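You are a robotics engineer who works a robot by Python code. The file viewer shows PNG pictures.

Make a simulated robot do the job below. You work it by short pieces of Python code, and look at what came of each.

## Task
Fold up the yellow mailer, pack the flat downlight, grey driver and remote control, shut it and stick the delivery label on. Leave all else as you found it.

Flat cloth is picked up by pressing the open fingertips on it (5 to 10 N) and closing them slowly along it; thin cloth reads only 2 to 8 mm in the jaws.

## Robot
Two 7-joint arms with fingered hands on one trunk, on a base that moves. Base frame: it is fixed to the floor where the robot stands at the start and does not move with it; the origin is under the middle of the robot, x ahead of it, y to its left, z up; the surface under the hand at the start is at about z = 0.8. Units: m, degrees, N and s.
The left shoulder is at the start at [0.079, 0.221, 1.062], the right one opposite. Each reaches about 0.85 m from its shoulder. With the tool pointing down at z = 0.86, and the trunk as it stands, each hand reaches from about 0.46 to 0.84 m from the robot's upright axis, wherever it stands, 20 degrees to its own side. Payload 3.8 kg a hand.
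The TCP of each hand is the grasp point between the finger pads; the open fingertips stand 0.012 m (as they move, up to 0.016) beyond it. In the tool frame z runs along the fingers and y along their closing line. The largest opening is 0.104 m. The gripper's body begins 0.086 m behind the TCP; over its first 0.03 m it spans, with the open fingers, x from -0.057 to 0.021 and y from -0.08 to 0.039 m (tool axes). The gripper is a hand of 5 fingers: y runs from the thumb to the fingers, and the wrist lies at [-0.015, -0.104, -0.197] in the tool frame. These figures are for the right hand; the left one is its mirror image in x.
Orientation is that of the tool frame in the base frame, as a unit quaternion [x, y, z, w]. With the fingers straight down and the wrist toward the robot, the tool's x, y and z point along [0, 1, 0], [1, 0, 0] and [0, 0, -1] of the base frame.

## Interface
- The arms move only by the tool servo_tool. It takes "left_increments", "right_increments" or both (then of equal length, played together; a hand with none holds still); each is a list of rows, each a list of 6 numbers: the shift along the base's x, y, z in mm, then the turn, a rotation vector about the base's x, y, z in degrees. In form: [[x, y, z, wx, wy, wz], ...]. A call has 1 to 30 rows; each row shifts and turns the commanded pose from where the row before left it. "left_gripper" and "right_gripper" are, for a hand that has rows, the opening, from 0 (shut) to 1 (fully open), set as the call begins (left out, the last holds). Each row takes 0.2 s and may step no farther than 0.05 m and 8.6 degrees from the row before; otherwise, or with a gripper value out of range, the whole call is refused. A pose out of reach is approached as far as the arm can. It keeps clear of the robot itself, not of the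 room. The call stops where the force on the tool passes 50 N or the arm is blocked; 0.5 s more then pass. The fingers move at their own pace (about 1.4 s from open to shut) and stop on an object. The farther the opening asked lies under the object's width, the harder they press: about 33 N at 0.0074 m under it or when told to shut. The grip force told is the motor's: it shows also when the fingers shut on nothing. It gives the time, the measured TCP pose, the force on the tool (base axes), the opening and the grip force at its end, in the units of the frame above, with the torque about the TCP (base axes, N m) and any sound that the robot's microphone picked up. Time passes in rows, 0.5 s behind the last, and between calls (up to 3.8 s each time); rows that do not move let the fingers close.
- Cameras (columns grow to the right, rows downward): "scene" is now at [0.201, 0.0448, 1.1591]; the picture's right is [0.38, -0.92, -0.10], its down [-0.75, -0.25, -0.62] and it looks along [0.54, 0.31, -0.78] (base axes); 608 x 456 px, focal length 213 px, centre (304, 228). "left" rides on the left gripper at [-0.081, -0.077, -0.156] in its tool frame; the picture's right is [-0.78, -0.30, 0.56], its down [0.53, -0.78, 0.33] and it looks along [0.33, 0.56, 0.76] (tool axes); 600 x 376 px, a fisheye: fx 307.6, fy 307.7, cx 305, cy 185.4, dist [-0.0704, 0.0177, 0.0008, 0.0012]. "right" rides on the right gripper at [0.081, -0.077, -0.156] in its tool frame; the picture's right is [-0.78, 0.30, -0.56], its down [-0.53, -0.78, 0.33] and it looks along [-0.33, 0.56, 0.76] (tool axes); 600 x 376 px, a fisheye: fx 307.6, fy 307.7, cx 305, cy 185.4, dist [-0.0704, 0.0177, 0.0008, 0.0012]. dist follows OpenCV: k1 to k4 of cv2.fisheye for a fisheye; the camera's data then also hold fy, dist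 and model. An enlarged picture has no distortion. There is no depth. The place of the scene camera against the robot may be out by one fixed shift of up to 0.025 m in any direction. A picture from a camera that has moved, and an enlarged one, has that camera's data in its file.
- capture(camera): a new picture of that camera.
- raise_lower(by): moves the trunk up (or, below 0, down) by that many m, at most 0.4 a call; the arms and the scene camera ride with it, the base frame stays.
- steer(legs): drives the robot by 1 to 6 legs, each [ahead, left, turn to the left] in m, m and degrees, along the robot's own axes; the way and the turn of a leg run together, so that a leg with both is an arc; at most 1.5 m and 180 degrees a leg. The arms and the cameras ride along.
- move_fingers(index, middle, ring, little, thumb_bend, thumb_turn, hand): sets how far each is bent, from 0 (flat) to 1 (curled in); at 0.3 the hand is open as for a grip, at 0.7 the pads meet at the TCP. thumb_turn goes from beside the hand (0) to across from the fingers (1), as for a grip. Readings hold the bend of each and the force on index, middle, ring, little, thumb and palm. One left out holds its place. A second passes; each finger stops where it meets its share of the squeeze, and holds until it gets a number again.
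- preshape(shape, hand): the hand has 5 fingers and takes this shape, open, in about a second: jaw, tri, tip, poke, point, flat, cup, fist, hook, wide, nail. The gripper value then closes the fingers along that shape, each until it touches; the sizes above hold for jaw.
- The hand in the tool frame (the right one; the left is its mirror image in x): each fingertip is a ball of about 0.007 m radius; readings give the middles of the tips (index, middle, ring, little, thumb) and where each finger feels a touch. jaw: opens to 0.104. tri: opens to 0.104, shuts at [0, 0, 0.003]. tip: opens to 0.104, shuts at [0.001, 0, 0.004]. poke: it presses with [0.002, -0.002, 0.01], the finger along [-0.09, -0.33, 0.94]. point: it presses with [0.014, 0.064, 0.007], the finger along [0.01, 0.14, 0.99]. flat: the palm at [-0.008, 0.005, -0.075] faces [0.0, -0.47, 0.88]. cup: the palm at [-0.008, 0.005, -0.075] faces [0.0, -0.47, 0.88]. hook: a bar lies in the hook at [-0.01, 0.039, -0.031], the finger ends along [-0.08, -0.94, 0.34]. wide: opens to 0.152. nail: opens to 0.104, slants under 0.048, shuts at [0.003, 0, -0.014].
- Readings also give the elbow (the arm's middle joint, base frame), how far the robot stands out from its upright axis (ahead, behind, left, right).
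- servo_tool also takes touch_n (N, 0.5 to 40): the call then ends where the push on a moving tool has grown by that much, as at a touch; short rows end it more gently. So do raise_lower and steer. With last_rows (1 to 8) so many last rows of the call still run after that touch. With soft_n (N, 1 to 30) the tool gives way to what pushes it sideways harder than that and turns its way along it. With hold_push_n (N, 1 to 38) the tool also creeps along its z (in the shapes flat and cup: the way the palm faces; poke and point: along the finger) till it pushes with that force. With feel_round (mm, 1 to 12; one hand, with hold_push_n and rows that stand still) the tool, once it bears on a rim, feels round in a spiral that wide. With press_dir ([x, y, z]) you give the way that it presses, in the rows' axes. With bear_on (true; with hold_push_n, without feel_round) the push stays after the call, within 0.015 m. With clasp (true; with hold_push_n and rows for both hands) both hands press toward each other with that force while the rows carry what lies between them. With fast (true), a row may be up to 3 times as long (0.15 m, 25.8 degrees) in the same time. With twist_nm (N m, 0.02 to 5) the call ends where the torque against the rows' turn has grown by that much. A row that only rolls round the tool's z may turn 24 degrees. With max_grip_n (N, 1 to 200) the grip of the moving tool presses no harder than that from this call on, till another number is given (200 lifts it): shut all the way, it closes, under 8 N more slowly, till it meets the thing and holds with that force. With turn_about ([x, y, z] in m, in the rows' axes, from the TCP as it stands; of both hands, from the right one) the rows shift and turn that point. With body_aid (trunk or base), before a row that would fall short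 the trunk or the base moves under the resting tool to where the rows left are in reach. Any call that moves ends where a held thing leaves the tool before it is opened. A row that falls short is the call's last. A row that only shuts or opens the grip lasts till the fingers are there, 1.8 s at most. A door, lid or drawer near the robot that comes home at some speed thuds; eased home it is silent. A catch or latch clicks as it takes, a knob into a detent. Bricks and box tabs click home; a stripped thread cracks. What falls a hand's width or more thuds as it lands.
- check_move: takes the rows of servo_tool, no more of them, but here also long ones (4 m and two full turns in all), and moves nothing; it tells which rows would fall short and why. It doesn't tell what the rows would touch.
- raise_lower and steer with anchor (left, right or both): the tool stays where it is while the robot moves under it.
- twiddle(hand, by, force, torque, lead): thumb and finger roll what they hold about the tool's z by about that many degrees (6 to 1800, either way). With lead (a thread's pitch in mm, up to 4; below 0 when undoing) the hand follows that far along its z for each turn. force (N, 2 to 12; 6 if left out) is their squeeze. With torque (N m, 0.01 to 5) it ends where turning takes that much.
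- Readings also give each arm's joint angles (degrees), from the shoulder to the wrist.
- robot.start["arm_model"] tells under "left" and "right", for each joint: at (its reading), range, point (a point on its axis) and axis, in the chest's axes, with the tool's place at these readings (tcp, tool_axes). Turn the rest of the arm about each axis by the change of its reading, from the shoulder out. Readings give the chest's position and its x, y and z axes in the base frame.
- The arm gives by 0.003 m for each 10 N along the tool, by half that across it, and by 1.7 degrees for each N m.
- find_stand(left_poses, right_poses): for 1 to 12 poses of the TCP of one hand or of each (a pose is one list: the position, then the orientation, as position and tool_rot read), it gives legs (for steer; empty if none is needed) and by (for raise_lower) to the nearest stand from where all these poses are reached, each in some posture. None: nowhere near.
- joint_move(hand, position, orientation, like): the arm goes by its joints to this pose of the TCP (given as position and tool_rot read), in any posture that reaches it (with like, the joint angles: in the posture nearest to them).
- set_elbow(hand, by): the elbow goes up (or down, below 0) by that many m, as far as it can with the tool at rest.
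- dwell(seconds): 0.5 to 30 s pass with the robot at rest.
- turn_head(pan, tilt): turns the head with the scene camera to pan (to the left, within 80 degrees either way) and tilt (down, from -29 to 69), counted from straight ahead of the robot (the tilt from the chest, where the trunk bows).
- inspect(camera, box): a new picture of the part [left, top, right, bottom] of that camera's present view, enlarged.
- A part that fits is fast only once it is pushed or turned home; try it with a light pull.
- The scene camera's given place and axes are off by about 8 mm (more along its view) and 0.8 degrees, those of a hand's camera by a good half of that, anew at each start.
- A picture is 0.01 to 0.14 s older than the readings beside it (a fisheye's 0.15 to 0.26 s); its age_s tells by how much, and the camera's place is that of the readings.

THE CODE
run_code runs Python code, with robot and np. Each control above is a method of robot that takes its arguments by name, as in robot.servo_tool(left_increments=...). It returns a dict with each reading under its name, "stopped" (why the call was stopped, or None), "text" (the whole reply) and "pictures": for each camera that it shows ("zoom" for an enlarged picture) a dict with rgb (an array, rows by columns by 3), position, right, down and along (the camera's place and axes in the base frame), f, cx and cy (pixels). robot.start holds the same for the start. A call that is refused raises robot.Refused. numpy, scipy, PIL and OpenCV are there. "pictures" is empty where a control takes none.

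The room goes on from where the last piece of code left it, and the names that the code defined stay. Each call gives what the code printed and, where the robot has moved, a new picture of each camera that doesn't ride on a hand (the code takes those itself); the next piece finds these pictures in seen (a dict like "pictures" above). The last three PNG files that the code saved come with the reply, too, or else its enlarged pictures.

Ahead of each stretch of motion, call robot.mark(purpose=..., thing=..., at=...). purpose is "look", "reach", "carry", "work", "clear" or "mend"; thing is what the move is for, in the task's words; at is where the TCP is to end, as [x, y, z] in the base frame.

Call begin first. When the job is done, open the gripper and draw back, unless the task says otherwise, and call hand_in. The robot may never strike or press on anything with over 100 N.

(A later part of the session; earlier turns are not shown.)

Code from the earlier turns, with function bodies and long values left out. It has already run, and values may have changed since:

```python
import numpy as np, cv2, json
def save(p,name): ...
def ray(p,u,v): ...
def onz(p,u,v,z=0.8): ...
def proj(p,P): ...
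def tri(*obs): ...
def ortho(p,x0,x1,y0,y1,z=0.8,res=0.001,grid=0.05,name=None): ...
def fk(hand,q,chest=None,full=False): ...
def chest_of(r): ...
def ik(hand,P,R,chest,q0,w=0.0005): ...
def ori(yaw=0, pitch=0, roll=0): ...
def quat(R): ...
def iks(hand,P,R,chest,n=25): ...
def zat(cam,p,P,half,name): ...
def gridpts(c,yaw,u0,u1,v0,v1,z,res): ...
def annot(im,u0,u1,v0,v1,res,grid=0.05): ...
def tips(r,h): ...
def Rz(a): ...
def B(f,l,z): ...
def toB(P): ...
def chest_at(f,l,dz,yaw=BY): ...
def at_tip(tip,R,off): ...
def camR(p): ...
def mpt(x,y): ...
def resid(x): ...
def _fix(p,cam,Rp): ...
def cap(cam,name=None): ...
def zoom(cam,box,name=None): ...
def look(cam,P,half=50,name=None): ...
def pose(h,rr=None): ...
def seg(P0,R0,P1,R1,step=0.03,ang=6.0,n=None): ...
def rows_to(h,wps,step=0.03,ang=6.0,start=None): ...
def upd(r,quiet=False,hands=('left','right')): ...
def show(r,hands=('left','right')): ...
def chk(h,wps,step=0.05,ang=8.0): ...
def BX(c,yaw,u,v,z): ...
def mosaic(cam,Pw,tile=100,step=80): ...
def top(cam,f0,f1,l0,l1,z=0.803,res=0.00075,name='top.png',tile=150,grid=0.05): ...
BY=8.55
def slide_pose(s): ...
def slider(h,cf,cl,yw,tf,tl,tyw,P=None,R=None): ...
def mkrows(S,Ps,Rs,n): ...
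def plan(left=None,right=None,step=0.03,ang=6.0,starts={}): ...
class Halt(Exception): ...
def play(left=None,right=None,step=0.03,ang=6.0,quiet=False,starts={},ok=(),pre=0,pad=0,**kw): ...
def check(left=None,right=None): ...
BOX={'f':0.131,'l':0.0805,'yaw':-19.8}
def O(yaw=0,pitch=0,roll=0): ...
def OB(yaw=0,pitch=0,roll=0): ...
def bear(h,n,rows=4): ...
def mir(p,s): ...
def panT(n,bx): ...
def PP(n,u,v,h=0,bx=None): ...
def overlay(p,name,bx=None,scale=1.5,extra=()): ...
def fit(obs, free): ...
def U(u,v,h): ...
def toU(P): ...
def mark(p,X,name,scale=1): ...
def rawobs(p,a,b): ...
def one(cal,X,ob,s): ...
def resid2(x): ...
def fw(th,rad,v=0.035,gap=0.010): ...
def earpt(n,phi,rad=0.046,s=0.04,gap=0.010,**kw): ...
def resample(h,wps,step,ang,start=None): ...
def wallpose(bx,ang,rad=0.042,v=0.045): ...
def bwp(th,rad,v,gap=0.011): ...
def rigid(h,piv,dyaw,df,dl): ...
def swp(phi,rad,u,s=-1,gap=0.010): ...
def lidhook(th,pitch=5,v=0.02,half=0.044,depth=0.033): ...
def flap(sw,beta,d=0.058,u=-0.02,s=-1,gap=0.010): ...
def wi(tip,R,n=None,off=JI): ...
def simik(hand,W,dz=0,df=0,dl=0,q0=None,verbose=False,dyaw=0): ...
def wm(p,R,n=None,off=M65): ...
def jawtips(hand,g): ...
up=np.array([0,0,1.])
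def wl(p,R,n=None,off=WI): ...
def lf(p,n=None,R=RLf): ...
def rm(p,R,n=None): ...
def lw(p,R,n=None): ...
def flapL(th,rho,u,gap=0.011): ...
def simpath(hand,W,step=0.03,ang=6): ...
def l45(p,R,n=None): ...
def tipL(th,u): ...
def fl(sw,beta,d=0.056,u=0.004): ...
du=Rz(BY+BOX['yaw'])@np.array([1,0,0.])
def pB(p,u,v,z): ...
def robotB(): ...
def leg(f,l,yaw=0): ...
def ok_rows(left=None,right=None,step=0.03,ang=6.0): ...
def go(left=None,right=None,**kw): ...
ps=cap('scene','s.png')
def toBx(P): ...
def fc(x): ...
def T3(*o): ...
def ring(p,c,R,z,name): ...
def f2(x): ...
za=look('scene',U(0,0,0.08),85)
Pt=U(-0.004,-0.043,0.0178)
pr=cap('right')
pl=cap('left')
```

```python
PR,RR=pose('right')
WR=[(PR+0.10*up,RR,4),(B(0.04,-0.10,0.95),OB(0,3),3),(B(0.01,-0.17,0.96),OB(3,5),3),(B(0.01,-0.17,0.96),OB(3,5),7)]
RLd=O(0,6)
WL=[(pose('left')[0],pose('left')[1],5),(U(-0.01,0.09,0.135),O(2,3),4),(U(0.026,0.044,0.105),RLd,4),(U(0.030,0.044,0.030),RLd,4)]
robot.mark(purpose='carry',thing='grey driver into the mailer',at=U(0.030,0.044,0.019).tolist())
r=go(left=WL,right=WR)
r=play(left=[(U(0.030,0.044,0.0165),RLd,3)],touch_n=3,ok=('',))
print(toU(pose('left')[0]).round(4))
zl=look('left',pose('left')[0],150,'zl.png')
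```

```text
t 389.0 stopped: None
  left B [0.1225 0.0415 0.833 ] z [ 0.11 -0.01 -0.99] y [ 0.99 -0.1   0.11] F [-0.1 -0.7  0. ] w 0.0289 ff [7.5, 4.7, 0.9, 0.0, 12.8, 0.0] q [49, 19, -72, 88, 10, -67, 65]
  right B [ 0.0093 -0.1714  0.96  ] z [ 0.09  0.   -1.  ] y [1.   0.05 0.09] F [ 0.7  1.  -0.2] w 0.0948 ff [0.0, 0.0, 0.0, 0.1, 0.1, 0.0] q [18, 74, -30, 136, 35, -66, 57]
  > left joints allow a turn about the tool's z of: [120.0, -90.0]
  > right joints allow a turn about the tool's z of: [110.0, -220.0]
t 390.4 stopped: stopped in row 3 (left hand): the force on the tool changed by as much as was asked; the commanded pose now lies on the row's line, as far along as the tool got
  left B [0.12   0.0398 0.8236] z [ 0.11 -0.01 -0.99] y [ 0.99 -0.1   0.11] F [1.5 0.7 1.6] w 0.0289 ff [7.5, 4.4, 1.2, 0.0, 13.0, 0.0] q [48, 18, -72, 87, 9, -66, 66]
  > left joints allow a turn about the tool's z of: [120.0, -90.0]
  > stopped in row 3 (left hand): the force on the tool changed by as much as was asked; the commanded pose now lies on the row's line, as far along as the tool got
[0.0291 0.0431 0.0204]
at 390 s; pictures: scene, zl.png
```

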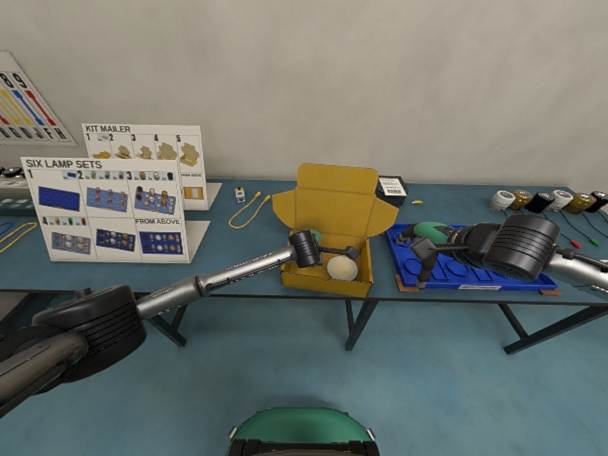

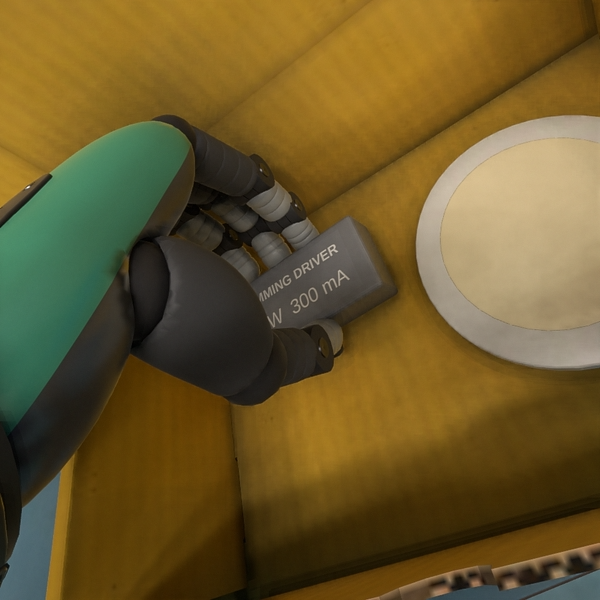

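```python
print('wall foot',[toBx(onz(ps,*q,0.0)).round(3) for q in ((213,290),(172,370),(131,452))])
PL,RL=pose('left')
robot.mark(purpose='clear',thing='grey driver',at=B(0.01,0.30,0.96).tolist())
r=go(left=[(PL+0.03*up-0.002*du,RL,2),(PL+0.10*up-0.012*du,RL,3),(B(0.05,0.16,0.95),OB(0,4)),(B(0.015,0.30,0.955),OB(0,3))],left_gripper=0.27,pre=2,step=0.04,ok=('held thing',))
print([l for l in r['text'].split('\n') if l.startswith(('stands','left_elbow'))])
za=look('scene',U(0,0,0.03),45,'za.png')
```

```text
wall foot [array([0.355, 1.727, 0.   ]), array([-0.122,  1.724,  0.   ]), array([-0.429,  1.718,  0.   ])]
t 394.7 stopped: None
  left B [0.0158 0.3029 0.9563] z [ 0.05 -0.   -1.  ] y [ 1.   -0.    0.05] F [-0.7 -0.1  0. ] w 0.0413 ff [0.0, 0.0, 0.0, 0.1, 0.0, 0.0] q [36, 77, -49, 134, 37, -64, 62]
  > left joints allow a turn about the tool's z of: [220.0, -110.0]
['left_elbow: [-0.1351, 0.5077, 1.1776]', 'stands out: [0.49, 0.33, 0.573, 0.572]']
at 395 s; pictures: scene, za.png
```

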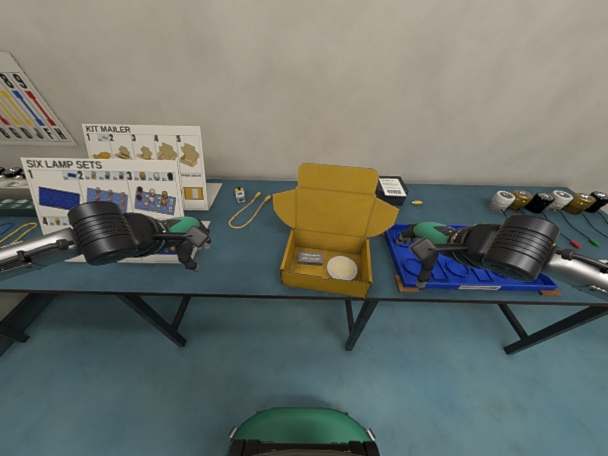

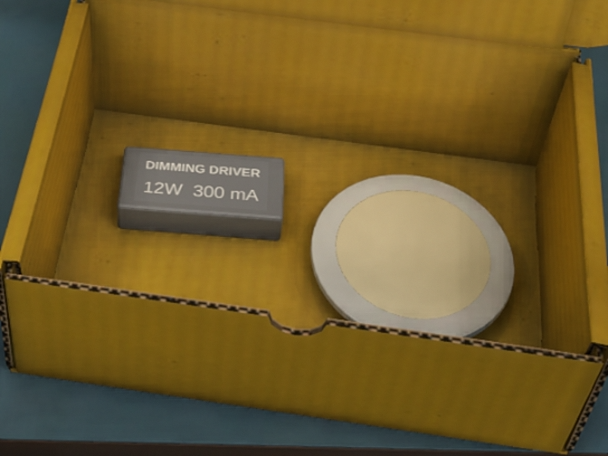

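```python
print('driver',[toU(onz(za,*q,0.8212)).round(3) for q in ((125,147),(285,158),(282,218),(119,207))],'disc',[toU(onz(za,*q,0.8202)).round(3) for q in ((311,248),(514,262),(405,174))])
robot.mark(purpose='reach',thing='remote control',at=B(0.165,1.33,0.82).tolist())
r=upd(robot.steer(legs=[leg(-0.41,1.055,0)])); print(robotB())
ps=cap('scene','s.png')
zs=look('scene',B(0.165,1.33,0.81),30,'zs.png')
zl=look('left',B(0.165,1.33,0.81),60,'zl.png')
```

```text
driver [array([0.046, 0.086, 0.018]), array([0.048, 0.012, 0.018]), array([0.014, 0.011, 0.018]), array([0.011, 0.085, 0.018])] disc [array([-0.   , -0.002,  0.017]), array([ 0.003, -0.091,  0.017]), array([ 0.046, -0.044,  0.017])]
t 400.6 stopped: None
  left B [0.0131 1.3032 0.9562] z [ 0.05 -0.   -1.  ] y [ 1.   -0.01  0.05] F [ 0.2 -0.2 -0.4] w 0.0413 ff [0.0, 0.0, 0.1, 0.0, 0.0, 0.0] q [36, 77, -49, 134, 38, -64, 62]
  right B [0.003  0.8285 0.958 ] z [ 0.08  0.   -1.  ] y [1.   0.05 0.08] F [0.1 0.3 0. ] w 0.0948 ff [0.0, 0.0, 0.0, 0.0, 0.0, 0.0] q [18, 73, -30, 136, 34, -66, 57]
(np.float64(-0.4121238407268965), np.float64(1.0633766601807895), -0.3500000000000014)
at 401 s; pictures: scene, s.png, zs.png, zl.png
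```

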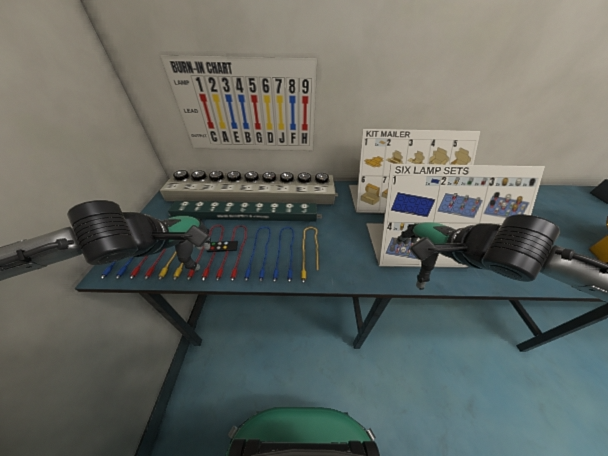

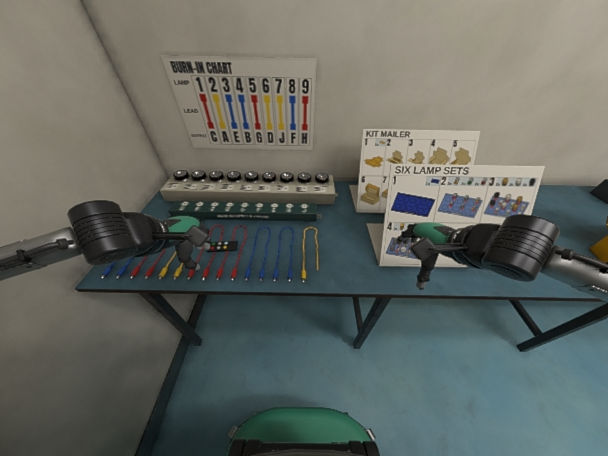

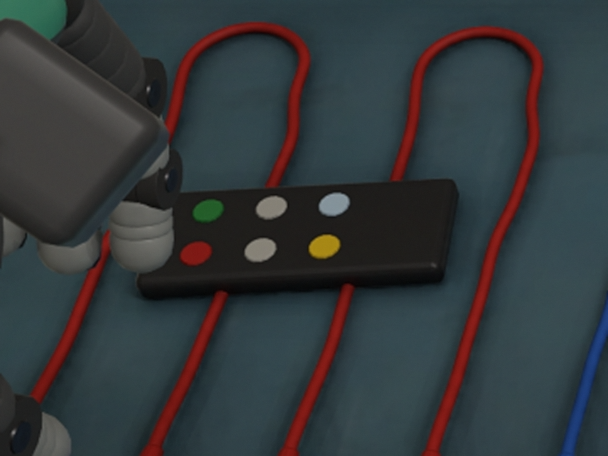

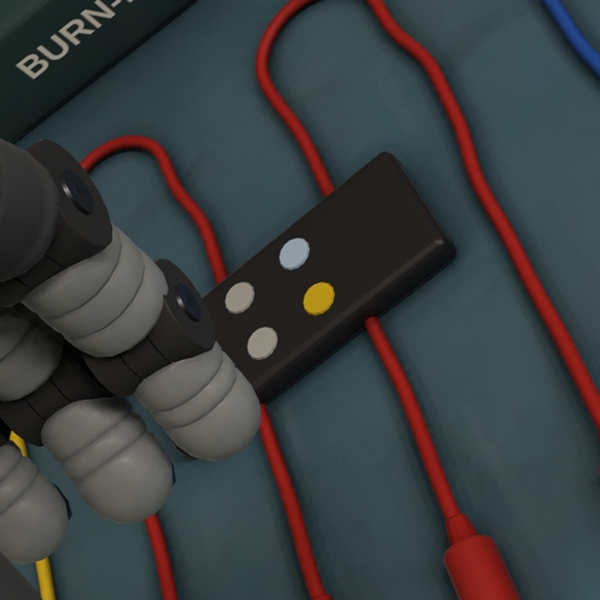

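```python
for n,o in dict(yel=[(zs,324,246),(zl,318,299)],blu=[(zs,334,204),(zl,293,253)],wh=[(zs,260,250),(zl,262,343)],BR=[(zs,456,180),(zl,388,151)],FR=[(zs,441,264),(zl,444,242)],FRb=[(zs,442,281),(zl,457,256)],l1f=[(zs,347,286),(zl,371,319)],l2f=[(zs,221,294),(zl,264,405)]).items():
    X,e=T3(*o); print(n,X.round(4),e)
for n,q in dict(FR=(441,264),BR=(456,180),FL=(138,279)).items(): print('scene',n,toBx(onz(zs,*q,0.8095)).round(4))
for n,q in dict(FR=(444,242),BR=(388,151),Fm=(262,385),Bm=(205,297)).items(): print('left',n,toBx(onz(zl,*q,0.8095)).round(4))
for n,q in dict(l1f=(372,322),l1f2=(397,365),l1f3=(420,430),l1b=(326,193),l1b2=(300,135),l2f=(265,408),l2f2=(281,470),l2b=(219,280),l2b2=(203,225),l0=(475,180)).items(): print('left',n,toBx(onz(zl,*q,0.803)).round(4))
print('l3',toBx(onz(zs,100,260,0.803)).round(4))
```

```text
yel [0.1683 1.3265 0.802 ] [0.0003, 0.0003]
blu [0.1863 1.3278 0.8025] [0.0006, 0.0006]
wh [0.1668 1.3469 0.8015] [0.0004, 0.0004]
BR [0.1996 1.291  0.7999] [0.0005, 0.0005]
FR [0.1656 1.2891 0.796 ] [0.0002, 0.0002]
FRb [0.1611 1.2883 0.793 ] [0.0001, 0.0001]
l1f [0.1538 1.3156 0.7998] [0.0006, 0.0006]
l2f [0.1427 1.3498 0.8091] [0.0008, 0.0008]
scene FR [0.1547 1.2837 0.8095]
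scene BR [0.1905 1.2869 0.8095]
scene FL [0.1473 1.3779 0.8095]
left FR [0.1551 1.2862 0.8095]
left BR [0.1918 1.2888 0.8095]
left Fm [0.1491 1.3479 0.8095]
left Bm [0.1864 1.3551 0.8095]
left l1f [0.1512 1.3145 0.803 ]
left l1f2 [0.1353 1.313  0.803 ]
left l1f3 [0.1149 1.3144 0.803 ]
left l1b [0.198  1.3117 0.803 ]
left l1b2 [0.2225 1.3118 0.803 ]
left l2f [0.1469 1.3521 0.803 ]
left l2f2 [0.1272 1.3539 0.803 ]
left l2b [0.1943 1.3519 0.803 ]
left l2b2 [0.2158 1.3507 0.803 ]
left l0 [0.1715 1.2728 0.803 ]
l3 [0.1602 1.3964 0.803 ]
at 401 s; pictures: none, as the robot has not moved
```

```python
RLr=OB(4.7,0); Pr=B(0.170,1.331,0.8130)
r=go(left=[(B(0.12,1.325,0.905),OB(3,1)),(Pr+0.03*up,RLr)],left_gripper=0.34,step=0.035,pad=2)
zl=look('left',B(0.17,1.333,0.809),110,'zl.png')
print([toBx(t).round(4) for t in tips(r,'left')])
```

```text
t 402.5 stopped: None
  left B [0.1676 1.3301 0.8429] z [ 0. -0. -1.] y [1.   0.08 0.  ] F [ 0.9 -0.3  0.2] w 0.0511 ff [0.0, 0.0, 0.0, 0.1, 0.0, 0.0] q [43, 47, -53, 87, 34, -56, 44]
  > left joints allow a turn about the tool's z of: [90.0, -110.0]
[array([0.2009, 1.327 , 0.8388]), array([0.1995, 1.3436, 0.839 ]), array([0.198 , 1.3598, 0.8426]), array([0.1993, 1.3749, 0.855 ]), array([0.1335, 1.3267, 0.8404])]
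at 402 s; pictures: scene, zl.png
```

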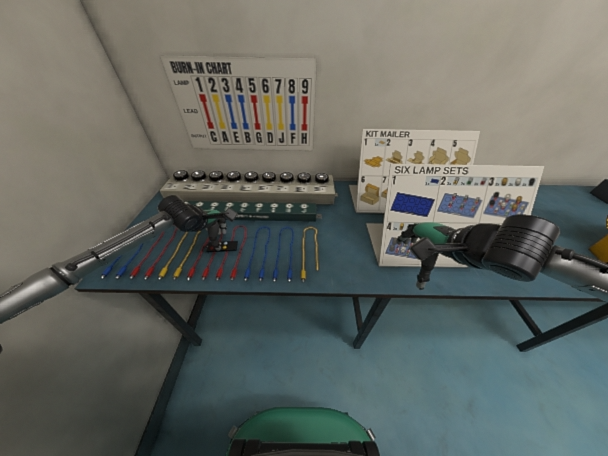

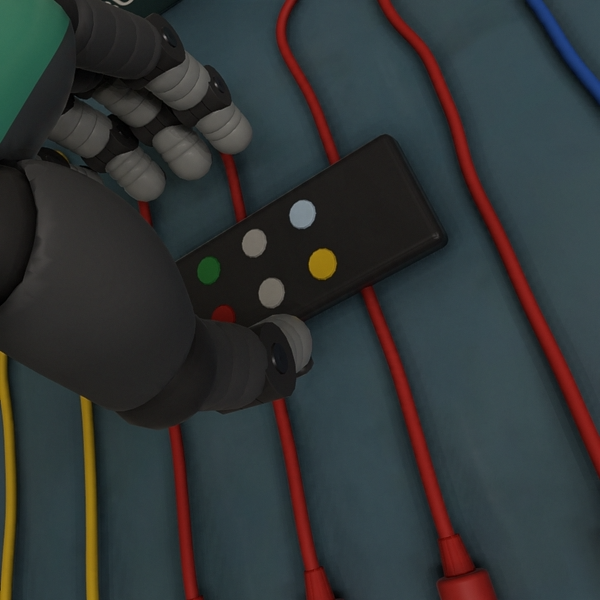

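```python
c={n:toBx(onz(zl,*q,0.809)) for n,q in dict(BR=(388,133),FR=(440,235),Bm=(180,260)).items()}
for n in c: print(n,c[n].round(4))
for n,q in dict(l1f=(368,290),l1b=(333,160),l2b=(239,217),l2f=(279,402)).items(): print(n,toBx(onz(zl,*q,0.803)).round(4))
a=(c['Bm']-c['BR'])[:2]; a/=np.linalg.norm(a); ctr=(c['BR']+c['FR'])[:2]/2+0.047*a; yw=np.degrees(np.arctan2(-a[0],a[1])); print(ctr,yw,np.linalg.norm(c['BR']-c['FR']))
RLr=OB(yw,0); Pr=B(ctr[0]-0.004*a[0],ctr[1]-0.004*a[1],0.8105)
robot.mark(purpose='reach',thing='remote control',at=Pr.tolist())
r=go(left=[(Pr+0.018*up,RLr,1),(Pr+0.006*up,RLr,1)])
r=play(left=[(Pr-0.001*up,RLr,2)],touch_n=2.5,ok=('',))
r=upd(robot.servo_tool(left_increments=[[0.]*6]*4,left_gripper=0.12,max_grip_n=12),hands=('left',))
PL,RL=pose('left'); print(r['left_finger_force'],[None if t is None else toBx(PL+RL@np.array(t)).round(4) for t in r['left_touch']])
zl=look('left',B(0.17,1.333,0.809),110,'zl.png')
```

```text
BR [0.1929 1.2861 0.809 ]
FR [0.1561 1.2833 0.809 ]
Bm [0.1854 1.3739 0.809 ]
l1f [0.1512 1.3117 0.803 ]
l1b [0.1963 1.3086 0.803 ]
l2b [0.1931 1.3494 0.803 ]
l2f [0.1299 1.3515 0.803 ]
[0.1705 1.3315] 4.87878943769286 0.03691351891615153
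t 403.2 stopped: None
  left B [0.1722 1.3267 0.8167] z [-0.01  0.01 -1.  ] y [ 1.    0.08 -0.01] F [ 0.2 -1.1 -0.6] w 0.0511 ff [0.0, 0.0, 0.0, 0.1, 0.1, 0.0] q [44, 45, -56, 82, 33, -53, 44]
  > left joints allow a turn about the tool's z of: [90.0, -100.0]
t 404.4 stopped: stopped in row 2 (left hand): the force on the tool changed by as much as was asked; the commanded pose now lies on the row's line, as far along as the tool got
  left B [0.1708 1.3279 0.8131] z [ 0.01  0.   -1.  ] y [1.   0.09 0.01] F [ 0.1 -0.3  0.8] w 0.0517 ff [0.0, 0.7, 0.0, 0.1, 0.5, 0.1] q [43, 45, -55, 82, 32, -52, 46]
  > left joints allow a turn about the tool's z of: [90.0, -100.0]
  > stopped in row 2 (left hand): the force on the tool changed by as much as was asked; the commanded pose now lies on the row's line, as far along as the tool got
t 405.7 stopped: None
  left B [0.1708 1.3278 0.8133] z [ 0.01  0.   -1.  ] y [1.   0.09 0.01] F [ 1.  -0.6  1.9] w 0.0345 ff [6.5, 3.3, 2.4, 0.0, 12.5, 0.1] q [43, 45, -55, 82, 32, -52, 46]
  > left joints allow a turn about the tool's z of: [90.0, -100.0]
11.8 [array([0.1895, 1.3245, 0.8098]), array([0.188 , 1.3393, 0.8096]), array([0.1852, 1.3579, 0.8118]), None, array([0.1486, 1.3245, 0.81  ])]
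at 406 s; pictures: scene, zl.png
```

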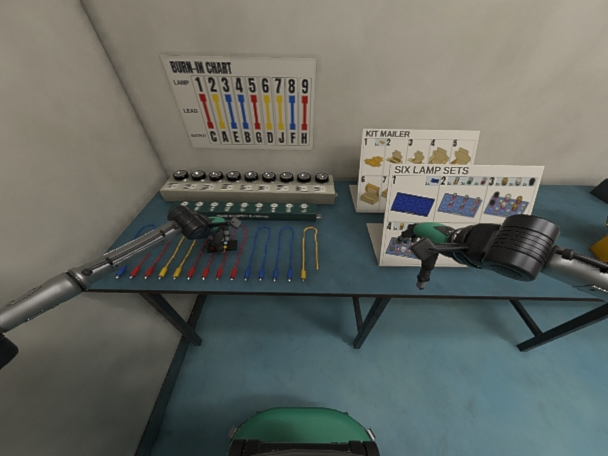

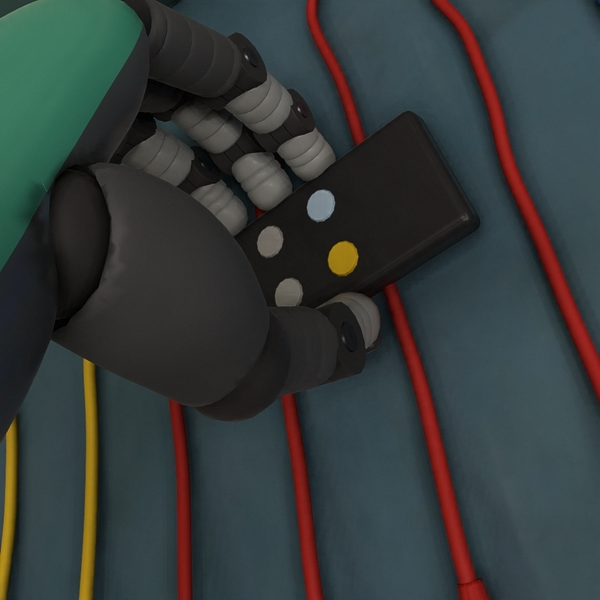

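```python
robot.mark(purpose='carry',thing='remote control',at=(PL+0.05*up).tolist())
r=go(left=[(PL+0.016*up,RL,2),(PL+0.05*up,RL,2)],pad=2)
print(r['left_finger_force'],r['left_touch'])
zl=look('left',pose('left')[0],130,'zl.png'); zs=look('scene',B(0.15,1.33,0.82),45,'zs.png')
```

```text
t 407.4 stopped: None
  left B [0.1709 1.3277 0.8628] z [ 0.01 -0.   -1.  ] y [1.   0.09 0.01] F [-0.1  0.2 -0.2] w 0.0333 ff [6.3, 3.6, 1.7, 0.0, 11.8, 0.0] q [45, 48, -53, 88, 35, -58, 44]
  > left joints allow a turn about the tool's z of: [100.0, -110.0]
11.8 [[-0.0053, 0.0187, 0.0041], [0.0108, 0.0184, 0.0044], [0.0285, 0.0168, 0.003], None, [0.0, -0.021, 0.0025]]
at 407 s; pictures: scene, zl.png, zs.png
```

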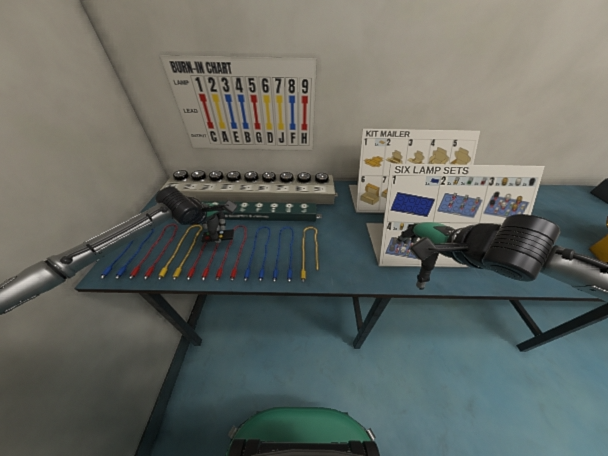

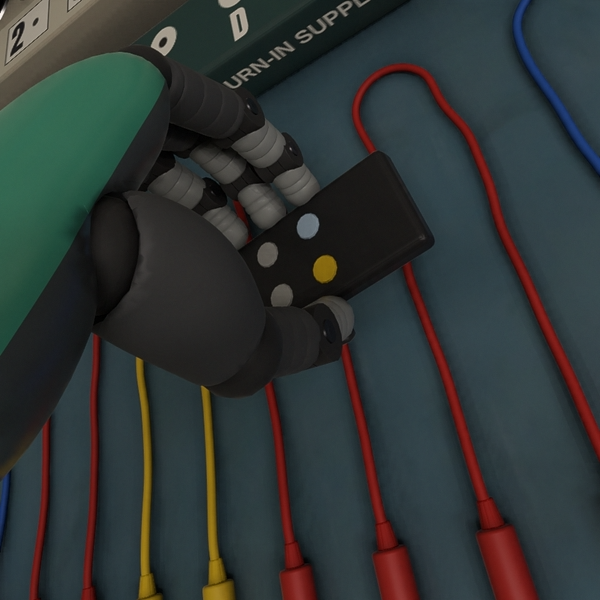

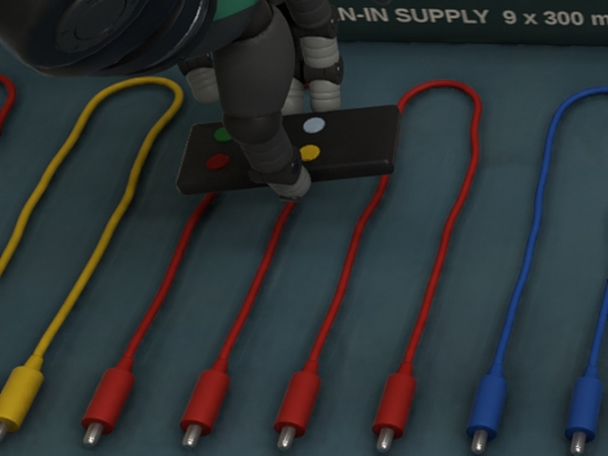

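```python
robot.mark(purpose='carry',thing='remote control to the mailer',at=B(0.045,0.21,0.895).tolist())
r=go(left=[(B(0.11,1.29,0.885),OB(3,0)),(B(0.045,1.225,0.895),OB(0,0))],step=0.03,pad=1)
print(r['left_finger_force'],r['left_touch'],r['left_fingertips'])
zl=look('left',pose('left')[0],130,'zl.png')
```

```text
t 409.2 stopped: None
  left B [0.0454 1.2221 0.8919] z [ 0.  0. -1.] y [ 1. -0.  0.] F [0.5 0.4 0. ] w 0.0333 ff [6.6, 4.2, 1.6, 0.0, 11.3, 0.1] q [38, 53, -56, 121, 26, -74, 60]
  > left joints allow a turn about the tool's z of: [220.0, -110.0]
11.7 [[-0.0058, 0.0189, 0.0034], [0.0107, 0.0192, 0.0042], [0.0265, 0.0189, 0.0064], None, [0.0007, -0.0204, 0.0029]] [[-0.0057, 0.0244, 0.0047], [0.0115, 0.0241, 0.0042], [0.0273, 0.021, 0.0], [0.0418, 0.0205, -0.0124], [0.001, -0.0255, 0.0034]]
at 409 s; pictures: scene, zl.png
```

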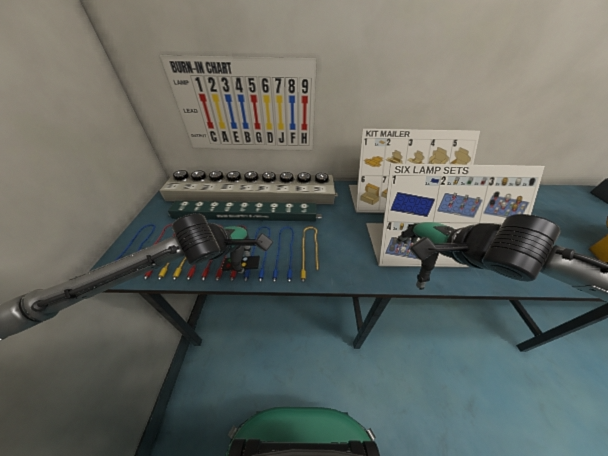

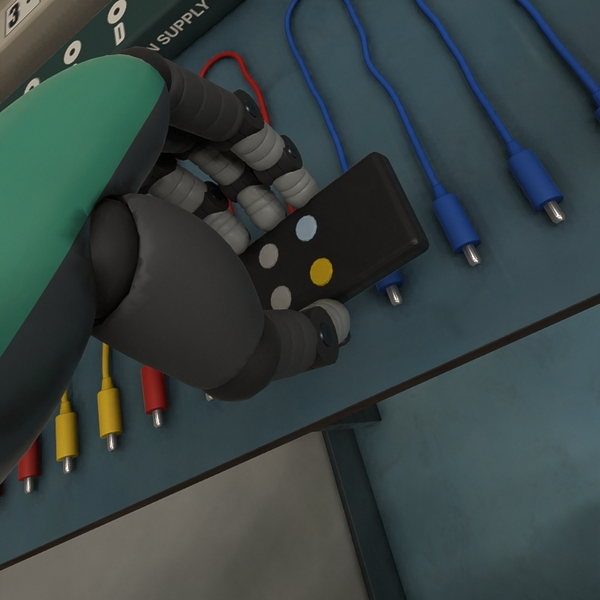

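```python
r=upd(robot.steer(legs=[leg(-0.415,0.05,0)])); print(robotB())
if r['stopped'] or r['left_width']<0.03: raise Halt('check')
print(r['left_touch'])
za=look('scene',U(0,0.03,0.05),70); overlay(za,'os.png',BOX,1.4)
zl=look('left',pose('left')[0],130,'zl.png')
pl=cap('left'); overlay(pl,'ol.png',BOX,1.6)
```

```text
t 415.1 stopped: None
  left B [0.0433 0.2373 0.8924] z [-0.  0. -1.] y [ 1.  0. -0.] F [ 0.3 -0.1 -1.4] w 0.0326 ff [6.6, 3.9, 1.4, 0.0, 11.3, 0.1] q [38, 53, -56, 120, 26, -74, 60]
  right B [ 0.0027 -0.1583  0.9598] z [ 0.08  0.01 -1.  ] y [1.   0.05 0.08] F [0.5 0.3 0.5] w 0.0948 ff [0.0, 0.0, 0.0, 0.0, 0.1, 0.0] q [18, 74, -30, 136, 35, -66, 57]
(np.float64(-0.41630280386783575), np.float64(0.07440704170554704), -0.15000000000000036)
[[-0.0047, 0.0185, 0.0044], [0.0108, 0.0185, 0.004], [0.0257, 0.0175, 0.0061], None, [0.0, -0.0218, 0.0031]]
at 415 s; pictures: scene, os.png, zl.png, ol.png
```

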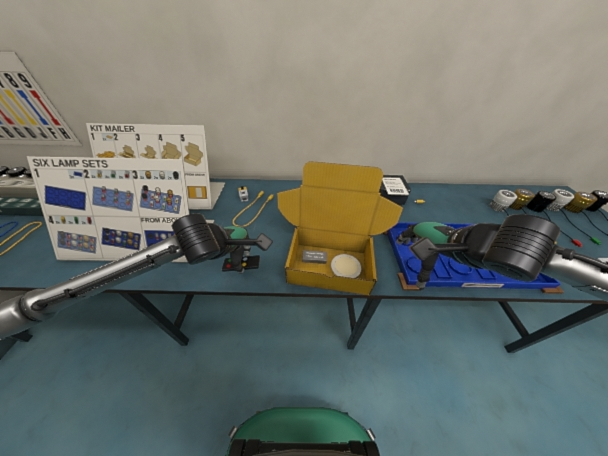

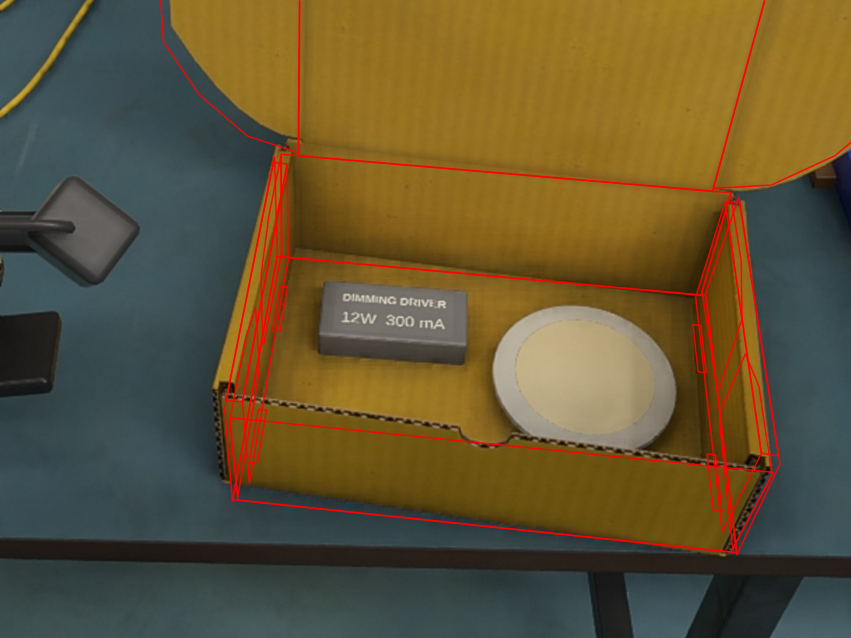

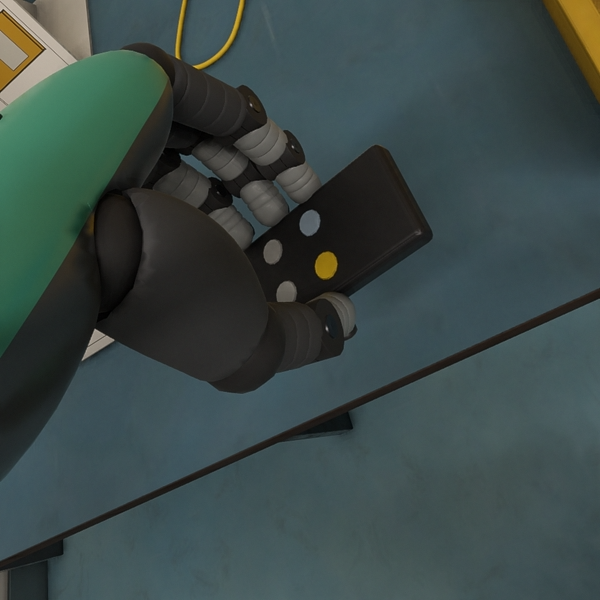

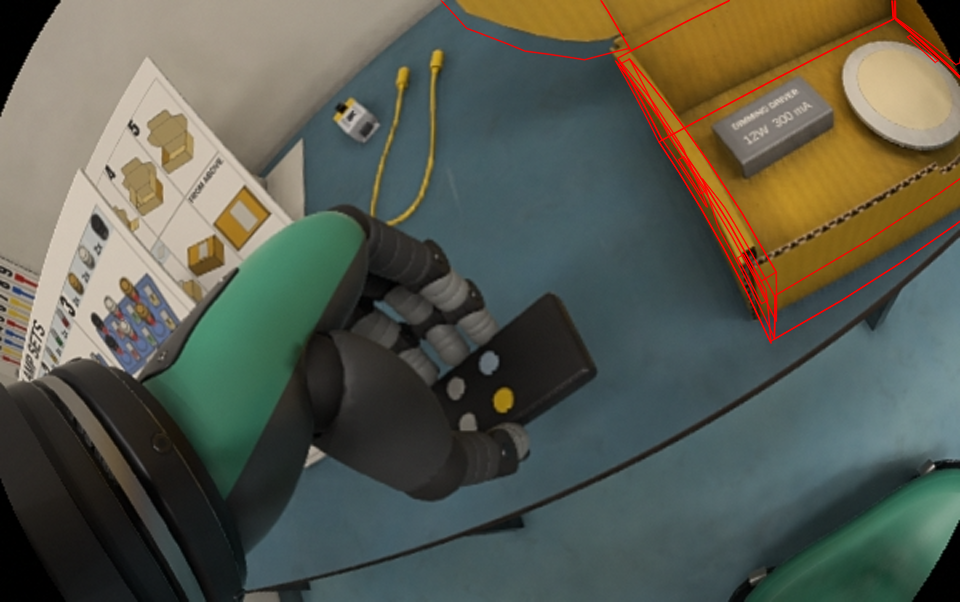

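```python
s=1.4
obs=[(za,'swL',-0.0755,0.1155,223/s,479/s),(za,'swL',-0.0755,0.192,216/s,386/s),(za,'swR',-0.0755,-0.1155,724/s,553/s),(za,'swR',0.0755,-0.192,744/s,203/s),(za,'swL',0.0755,0.192,278/s,147/s),(za,'fw',-0.149,0.011,460/s,428/s),(za,'fw',-0.149,-0.011,512/s,435/s),(za,'bw',0.148,0.104,300/s,146/s),
(pl,'swL',-0.0755,0.1155,754/1.6,318/1.6),(pl,'swL',-0.0755,0.192,739/1.6,259/1.6),(pl,'swL',0.0755,0.192,614/1.6,55/1.6)]
fit(obs,['f','l','yaw','fw','bw'])
du=Rz(BY+BOX['yaw'])@np.array([1,0,0.]); dv=Rz(BY+BOX['yaw'])@np.array([0,1,0.])
print('driver',[toU(onz(za,q[0]/s,q[1]/s,0.8212)).round(3) for q in ((324,281),(467,291),(465,346),(319,335))],'disc',[toU(onz(za,q[0]/s,q[1]/s,0.8202)).round(3) for q in ((492,370),(676,388),(572,306))])
PL,RL=pose('left')
print('remote corners in tool',[((onz(zl,*q,PL[2]-0.002)-PL)@RL).round(4) for q in ((376,144),(424,228),(243,255))])
```

```text
{'f': 0.0919, 'l': 0.0005, 'yaw': -8.7, 'fw': 87.0, 'bw': 88.7} res mm [0.9 0.7 0.3 3.1 3.6 0.8 0.6 2.1 5.  4.4 4.3]
driver [array([0.036, 0.087, 0.018]), array([0.042, 0.013, 0.018]), array([0.007, 0.011, 0.018]), array([0.001, 0.084, 0.018])] disc [array([-0.005, -0.003,  0.017]), array([-0.   , -0.092,  0.017]), array([ 0.042, -0.041,  0.017])]
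remote corners in tool [array([-0.0414,  0.0242,  0.0018]), array([-0.0439, -0.0126,  0.0018]), array([0.0263, 0.0145, 0.0021])]
at 415 s; pictures: none, as the robot has not moved
```

```python
fit(obs[:8],['f','l','yaw','fw','bw']); BOX['f']+=0.0015
du=Rz(BY+BOX['yaw'])@np.array([1,0,0.]); dv=Rz(BY+BOX['yaw'])@np.array([0,1,0.])
print('driver',[toU(onz(za,q[0]/s,q[1]/s,0.8212)+0.0015*du).round(3) for q in ((324,281),(467,291),(465,346),(319,335))])
RLt=O(3,-9)
robot.mark(purpose='carry',thing='remote control into the mailer',at=U(-0.036,0.042,0.016).tolist())
r=go(left=[(U(-0.05,0.19,0.125),O(6,-2)),(U(-0.03,0.08,0.13),O(4,-6)),(U(-0.030,0.042,0.095),RLt)],step=0.035,pad=2)
pl=cap('left'); overlay(pl,'ol.png',BOX,1.8)
print('driver by hand cam: see picture')
```

```text
{'f': 0.0904, 'l': 0.0011, 'yaw': -8.5, 'fw': 88.2, 'bw': 87.1} res mm [1.4 1.  1.2 2.4 1.9 0.9 0.7 1.5]
driver [array([0.038, 0.086, 0.018]), array([0.043, 0.012, 0.018]), array([0.008, 0.01 , 0.018]), array([0.003, 0.083, 0.018])]
t 417.2 stopped: None
  left B [0.0686 0.0466 0.8986] z [-0.15  0.01 -0.99] y [ 0.98 -0.1  -0.15] F [ 0.2 -0.3 -1.3] w 0.0326 ff [6.4, 4.3, 1.3, 0.0, 11.4, 0.0] q [52, 16, -64, 95, 27, -87, 57]
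  > left joints allow a turn about the tool's z of: [130.0, -100.0]
driver by hand cam: see picture
at 417 s; pictures: scene, ol.png
```

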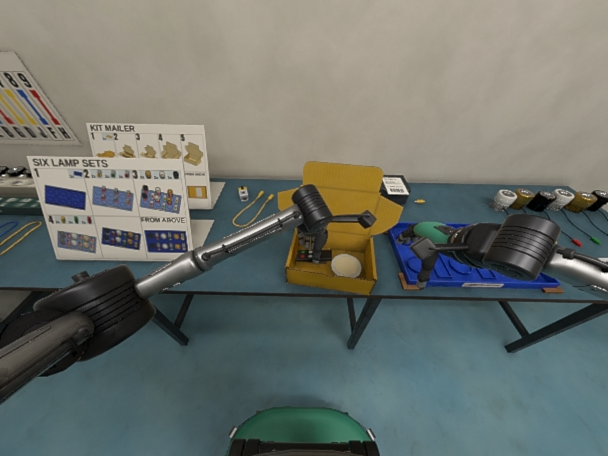

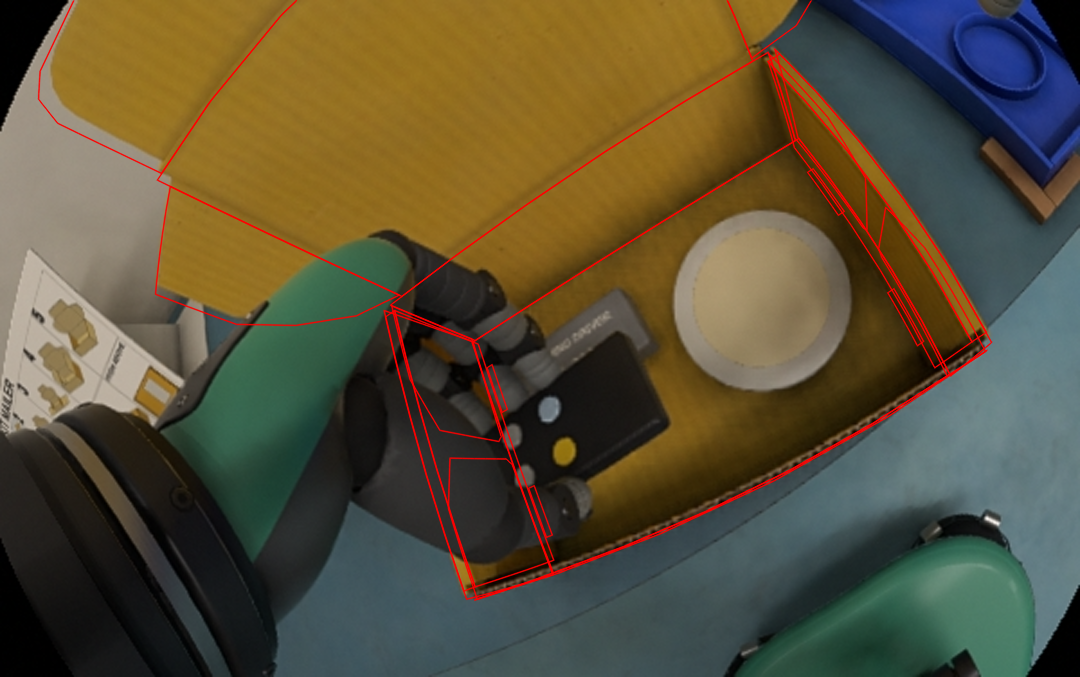

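```python
r=go(left=[(U(-0.033,0.042,0.06),RLt,2),(U(-0.035,0.042,0.034),RLt,2)])
r=play(left=[(U(-0.035,0.042,0.013),RLt,4)],touch_n=3,ok=('',))
PL,RL=pose('left'); print(toU(PL).round(4),[None if t is None else toU(PL+RL@np.array(t)).round(4) for t in r['left_touch']])
pl=cap('left'); overlay(pl,'ol.png',BOX,1.8)
```

```text
t 418.4 stopped: None
  left B [0.0624 0.0486 0.8378] z [-0.16  0.01 -0.99] y [ 0.98 -0.1  -0.16] F [ 0.3  0.6 -0.6] w 0.0329 ff [7.0, 3.9, 1.2, 0.0, 11.8, 0.1] q [48, 17, -68, 90, 24, -80, 58]
  > left joints allow a turn about the tool's z of: [120.0, -80.0]
t 419.7 stopped: stopped in row 4 (left hand): the force on the tool changed by as much as was asked; the commanded pose now lies on the row's line, as far along as the tool got
  left B [0.0635 0.0478 0.8284] z [-0.16  0.01 -0.99] y [ 0.98 -0.1  -0.16] F [ 0.3 -0.3  1.7] w 0.0331 ff [6.5, 5.5, 0.9, 0.0, 11.3, 0.0] q [48, 16, -68, 89, 23, -78, 58]
  > left joints allow a turn about the tool's z of: [120.0, -80.0]
  > stopped in row 4 (left hand): the force on the tool changed by as much as was asked; the commanded pose now lies on the row's line, as far along as the tool got
[-0.035   0.042   0.0252] [array([-0.0165,  0.0371,  0.0181]), array([-0.0178,  0.0539,  0.0169]), array([-0.0198,  0.0693,  0.0167]), None, array([-0.0564,  0.0409,  0.0257])]
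at 420 s; pictures: scene, ol.png
```

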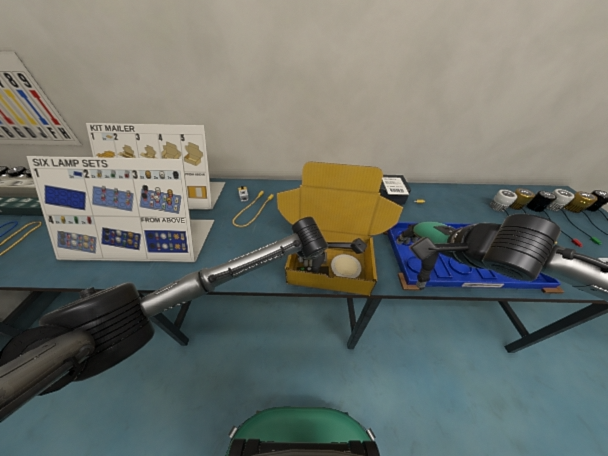

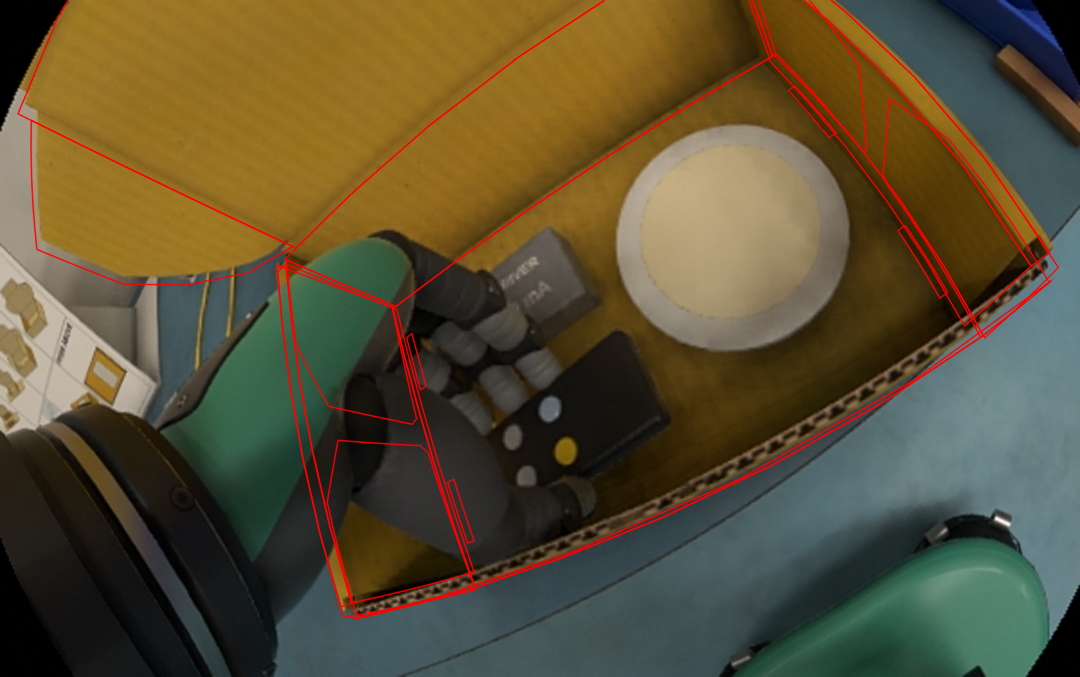

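```python
r=play(left=[(U(-0.0355,0.042,0.0175),RLt,3)],touch_n=6,ok=('',))
PL,RL=pose('left'); print(toU(PL).round(4),[None if t is None else toU(PL+RL@np.array(t)).round(4) for t in r['left_touch']])
zl=look('left',PL,130,'zl.png')
```

```text
t 420.9 stopped: stopped in row 3 (left hand): the force on the tool changed by as much as was asked; the commanded pose now lies on the row's line, as far along as the tool got
  left B [0.0647 0.0473 0.8272] z [-0.15  0.03 -0.99] y [ 0.98 -0.09 -0.15] F [ 0.2 -0.2  2.3] w 0.0331 ff [6.6, 6.7, 0.7, 0.0, 11.3, 0.1] q [48, 16, -68, 89, 22, -79, 59]
  > left joints allow a turn about the tool's z of: [120.0, -80.0]
  > stopped in row 3 (left hand): the force on the tool changed by as much as was asked; the commanded pose now lies on the row's line, as far along as the tool got
[-0.0337  0.0417  0.024 ] [array([-0.0153,  0.0369,  0.017 ]), array([-0.0173,  0.0534,  0.0166]), array([-0.0182,  0.0686,  0.0153]), None, array([-0.0548,  0.0408,  0.0239])]
at 421 s; pictures: scene, zl.png
```

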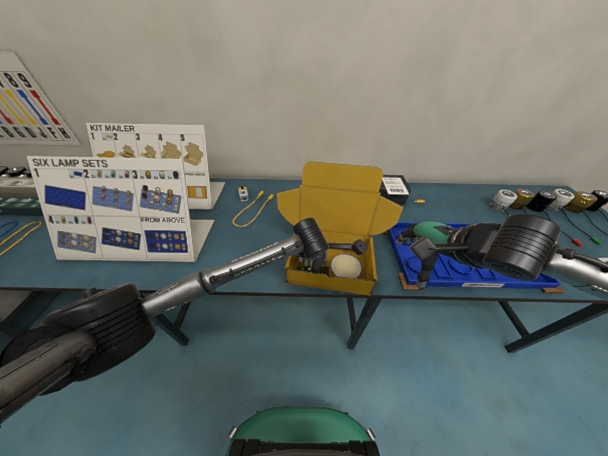

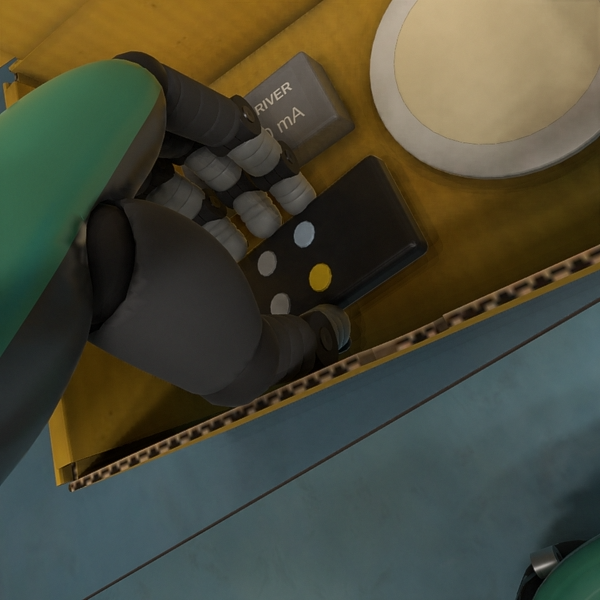

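```python
r=play(left=[(PL-0.004*du+0.0005*up,RL,1),(PL-0.0045*du-0.007*up,RL,3)],touch_n=5,ok=('',))
PL,RL=pose('left'); print(toU(PL).round(4))
robot.mark(purpose='clear',thing='remote control',at=(PL+0.11*up).tolist())
r=go(left=[(PL+0.02*up+0.002*du,RL,2),(PL+0.06*up+0.008*du,RL,2),(U(-0.025,0.06,0.13),O(3,-2),3),(B(0.04,0.19,0.96),OB(-10,3),5)],left_gripper=0.28,pre=2,ok=('held thing',))
za=look('scene',U(0,0,0.05),60,'za.png')
pl=cap('left'); overlay(pl,'ol.png',BOX,1.6)
zc=look('right',U(0,0,0.03),110,'zc.png')
```

```text
t 422.3 stopped: stopped in row 4 (left hand): the force on the tool changed by as much as was asked; the commanded pose now lies on the row's line, as far along as the tool got
  left B [0.0602 0.0487 0.8264] z [-0.15  0.02 -0.99] y [ 0.98 -0.09 -0.15] F [ 0.5 -1.   1.2] w 0.0306 ff [6.1, 5.2, 1.0, 0.1, 11.6, 0.1] q [47, 17, -68, 90, 22, -79, 59]
  > left joints allow a turn about the tool's z of: [120.0, -80.0]
  > stopped in row 4 (left hand): the force on the tool changed by as much as was asked; the commanded pose now lies on the row's line, as far along as the tool got
[-0.0384  0.0424  0.0232]
t 426.5 stopped: None
  left B [0.0391 0.1882 0.9613] z [ 0.04 -0.01 -1.  ] y [ 0.98 -0.18  0.04] F [-0.2  0.  -0.8] w 0.0419 ff [0.0, 0.0, 0.0, 0.1, 0.0, 0.0] q [45, 50, -54, 126, 32, -78, 53]
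  > left joints allow a turn about the tool's z of: [220.0, -50.0]
at 427 s; pictures: scene, za.png, ol.png, zc.png
```

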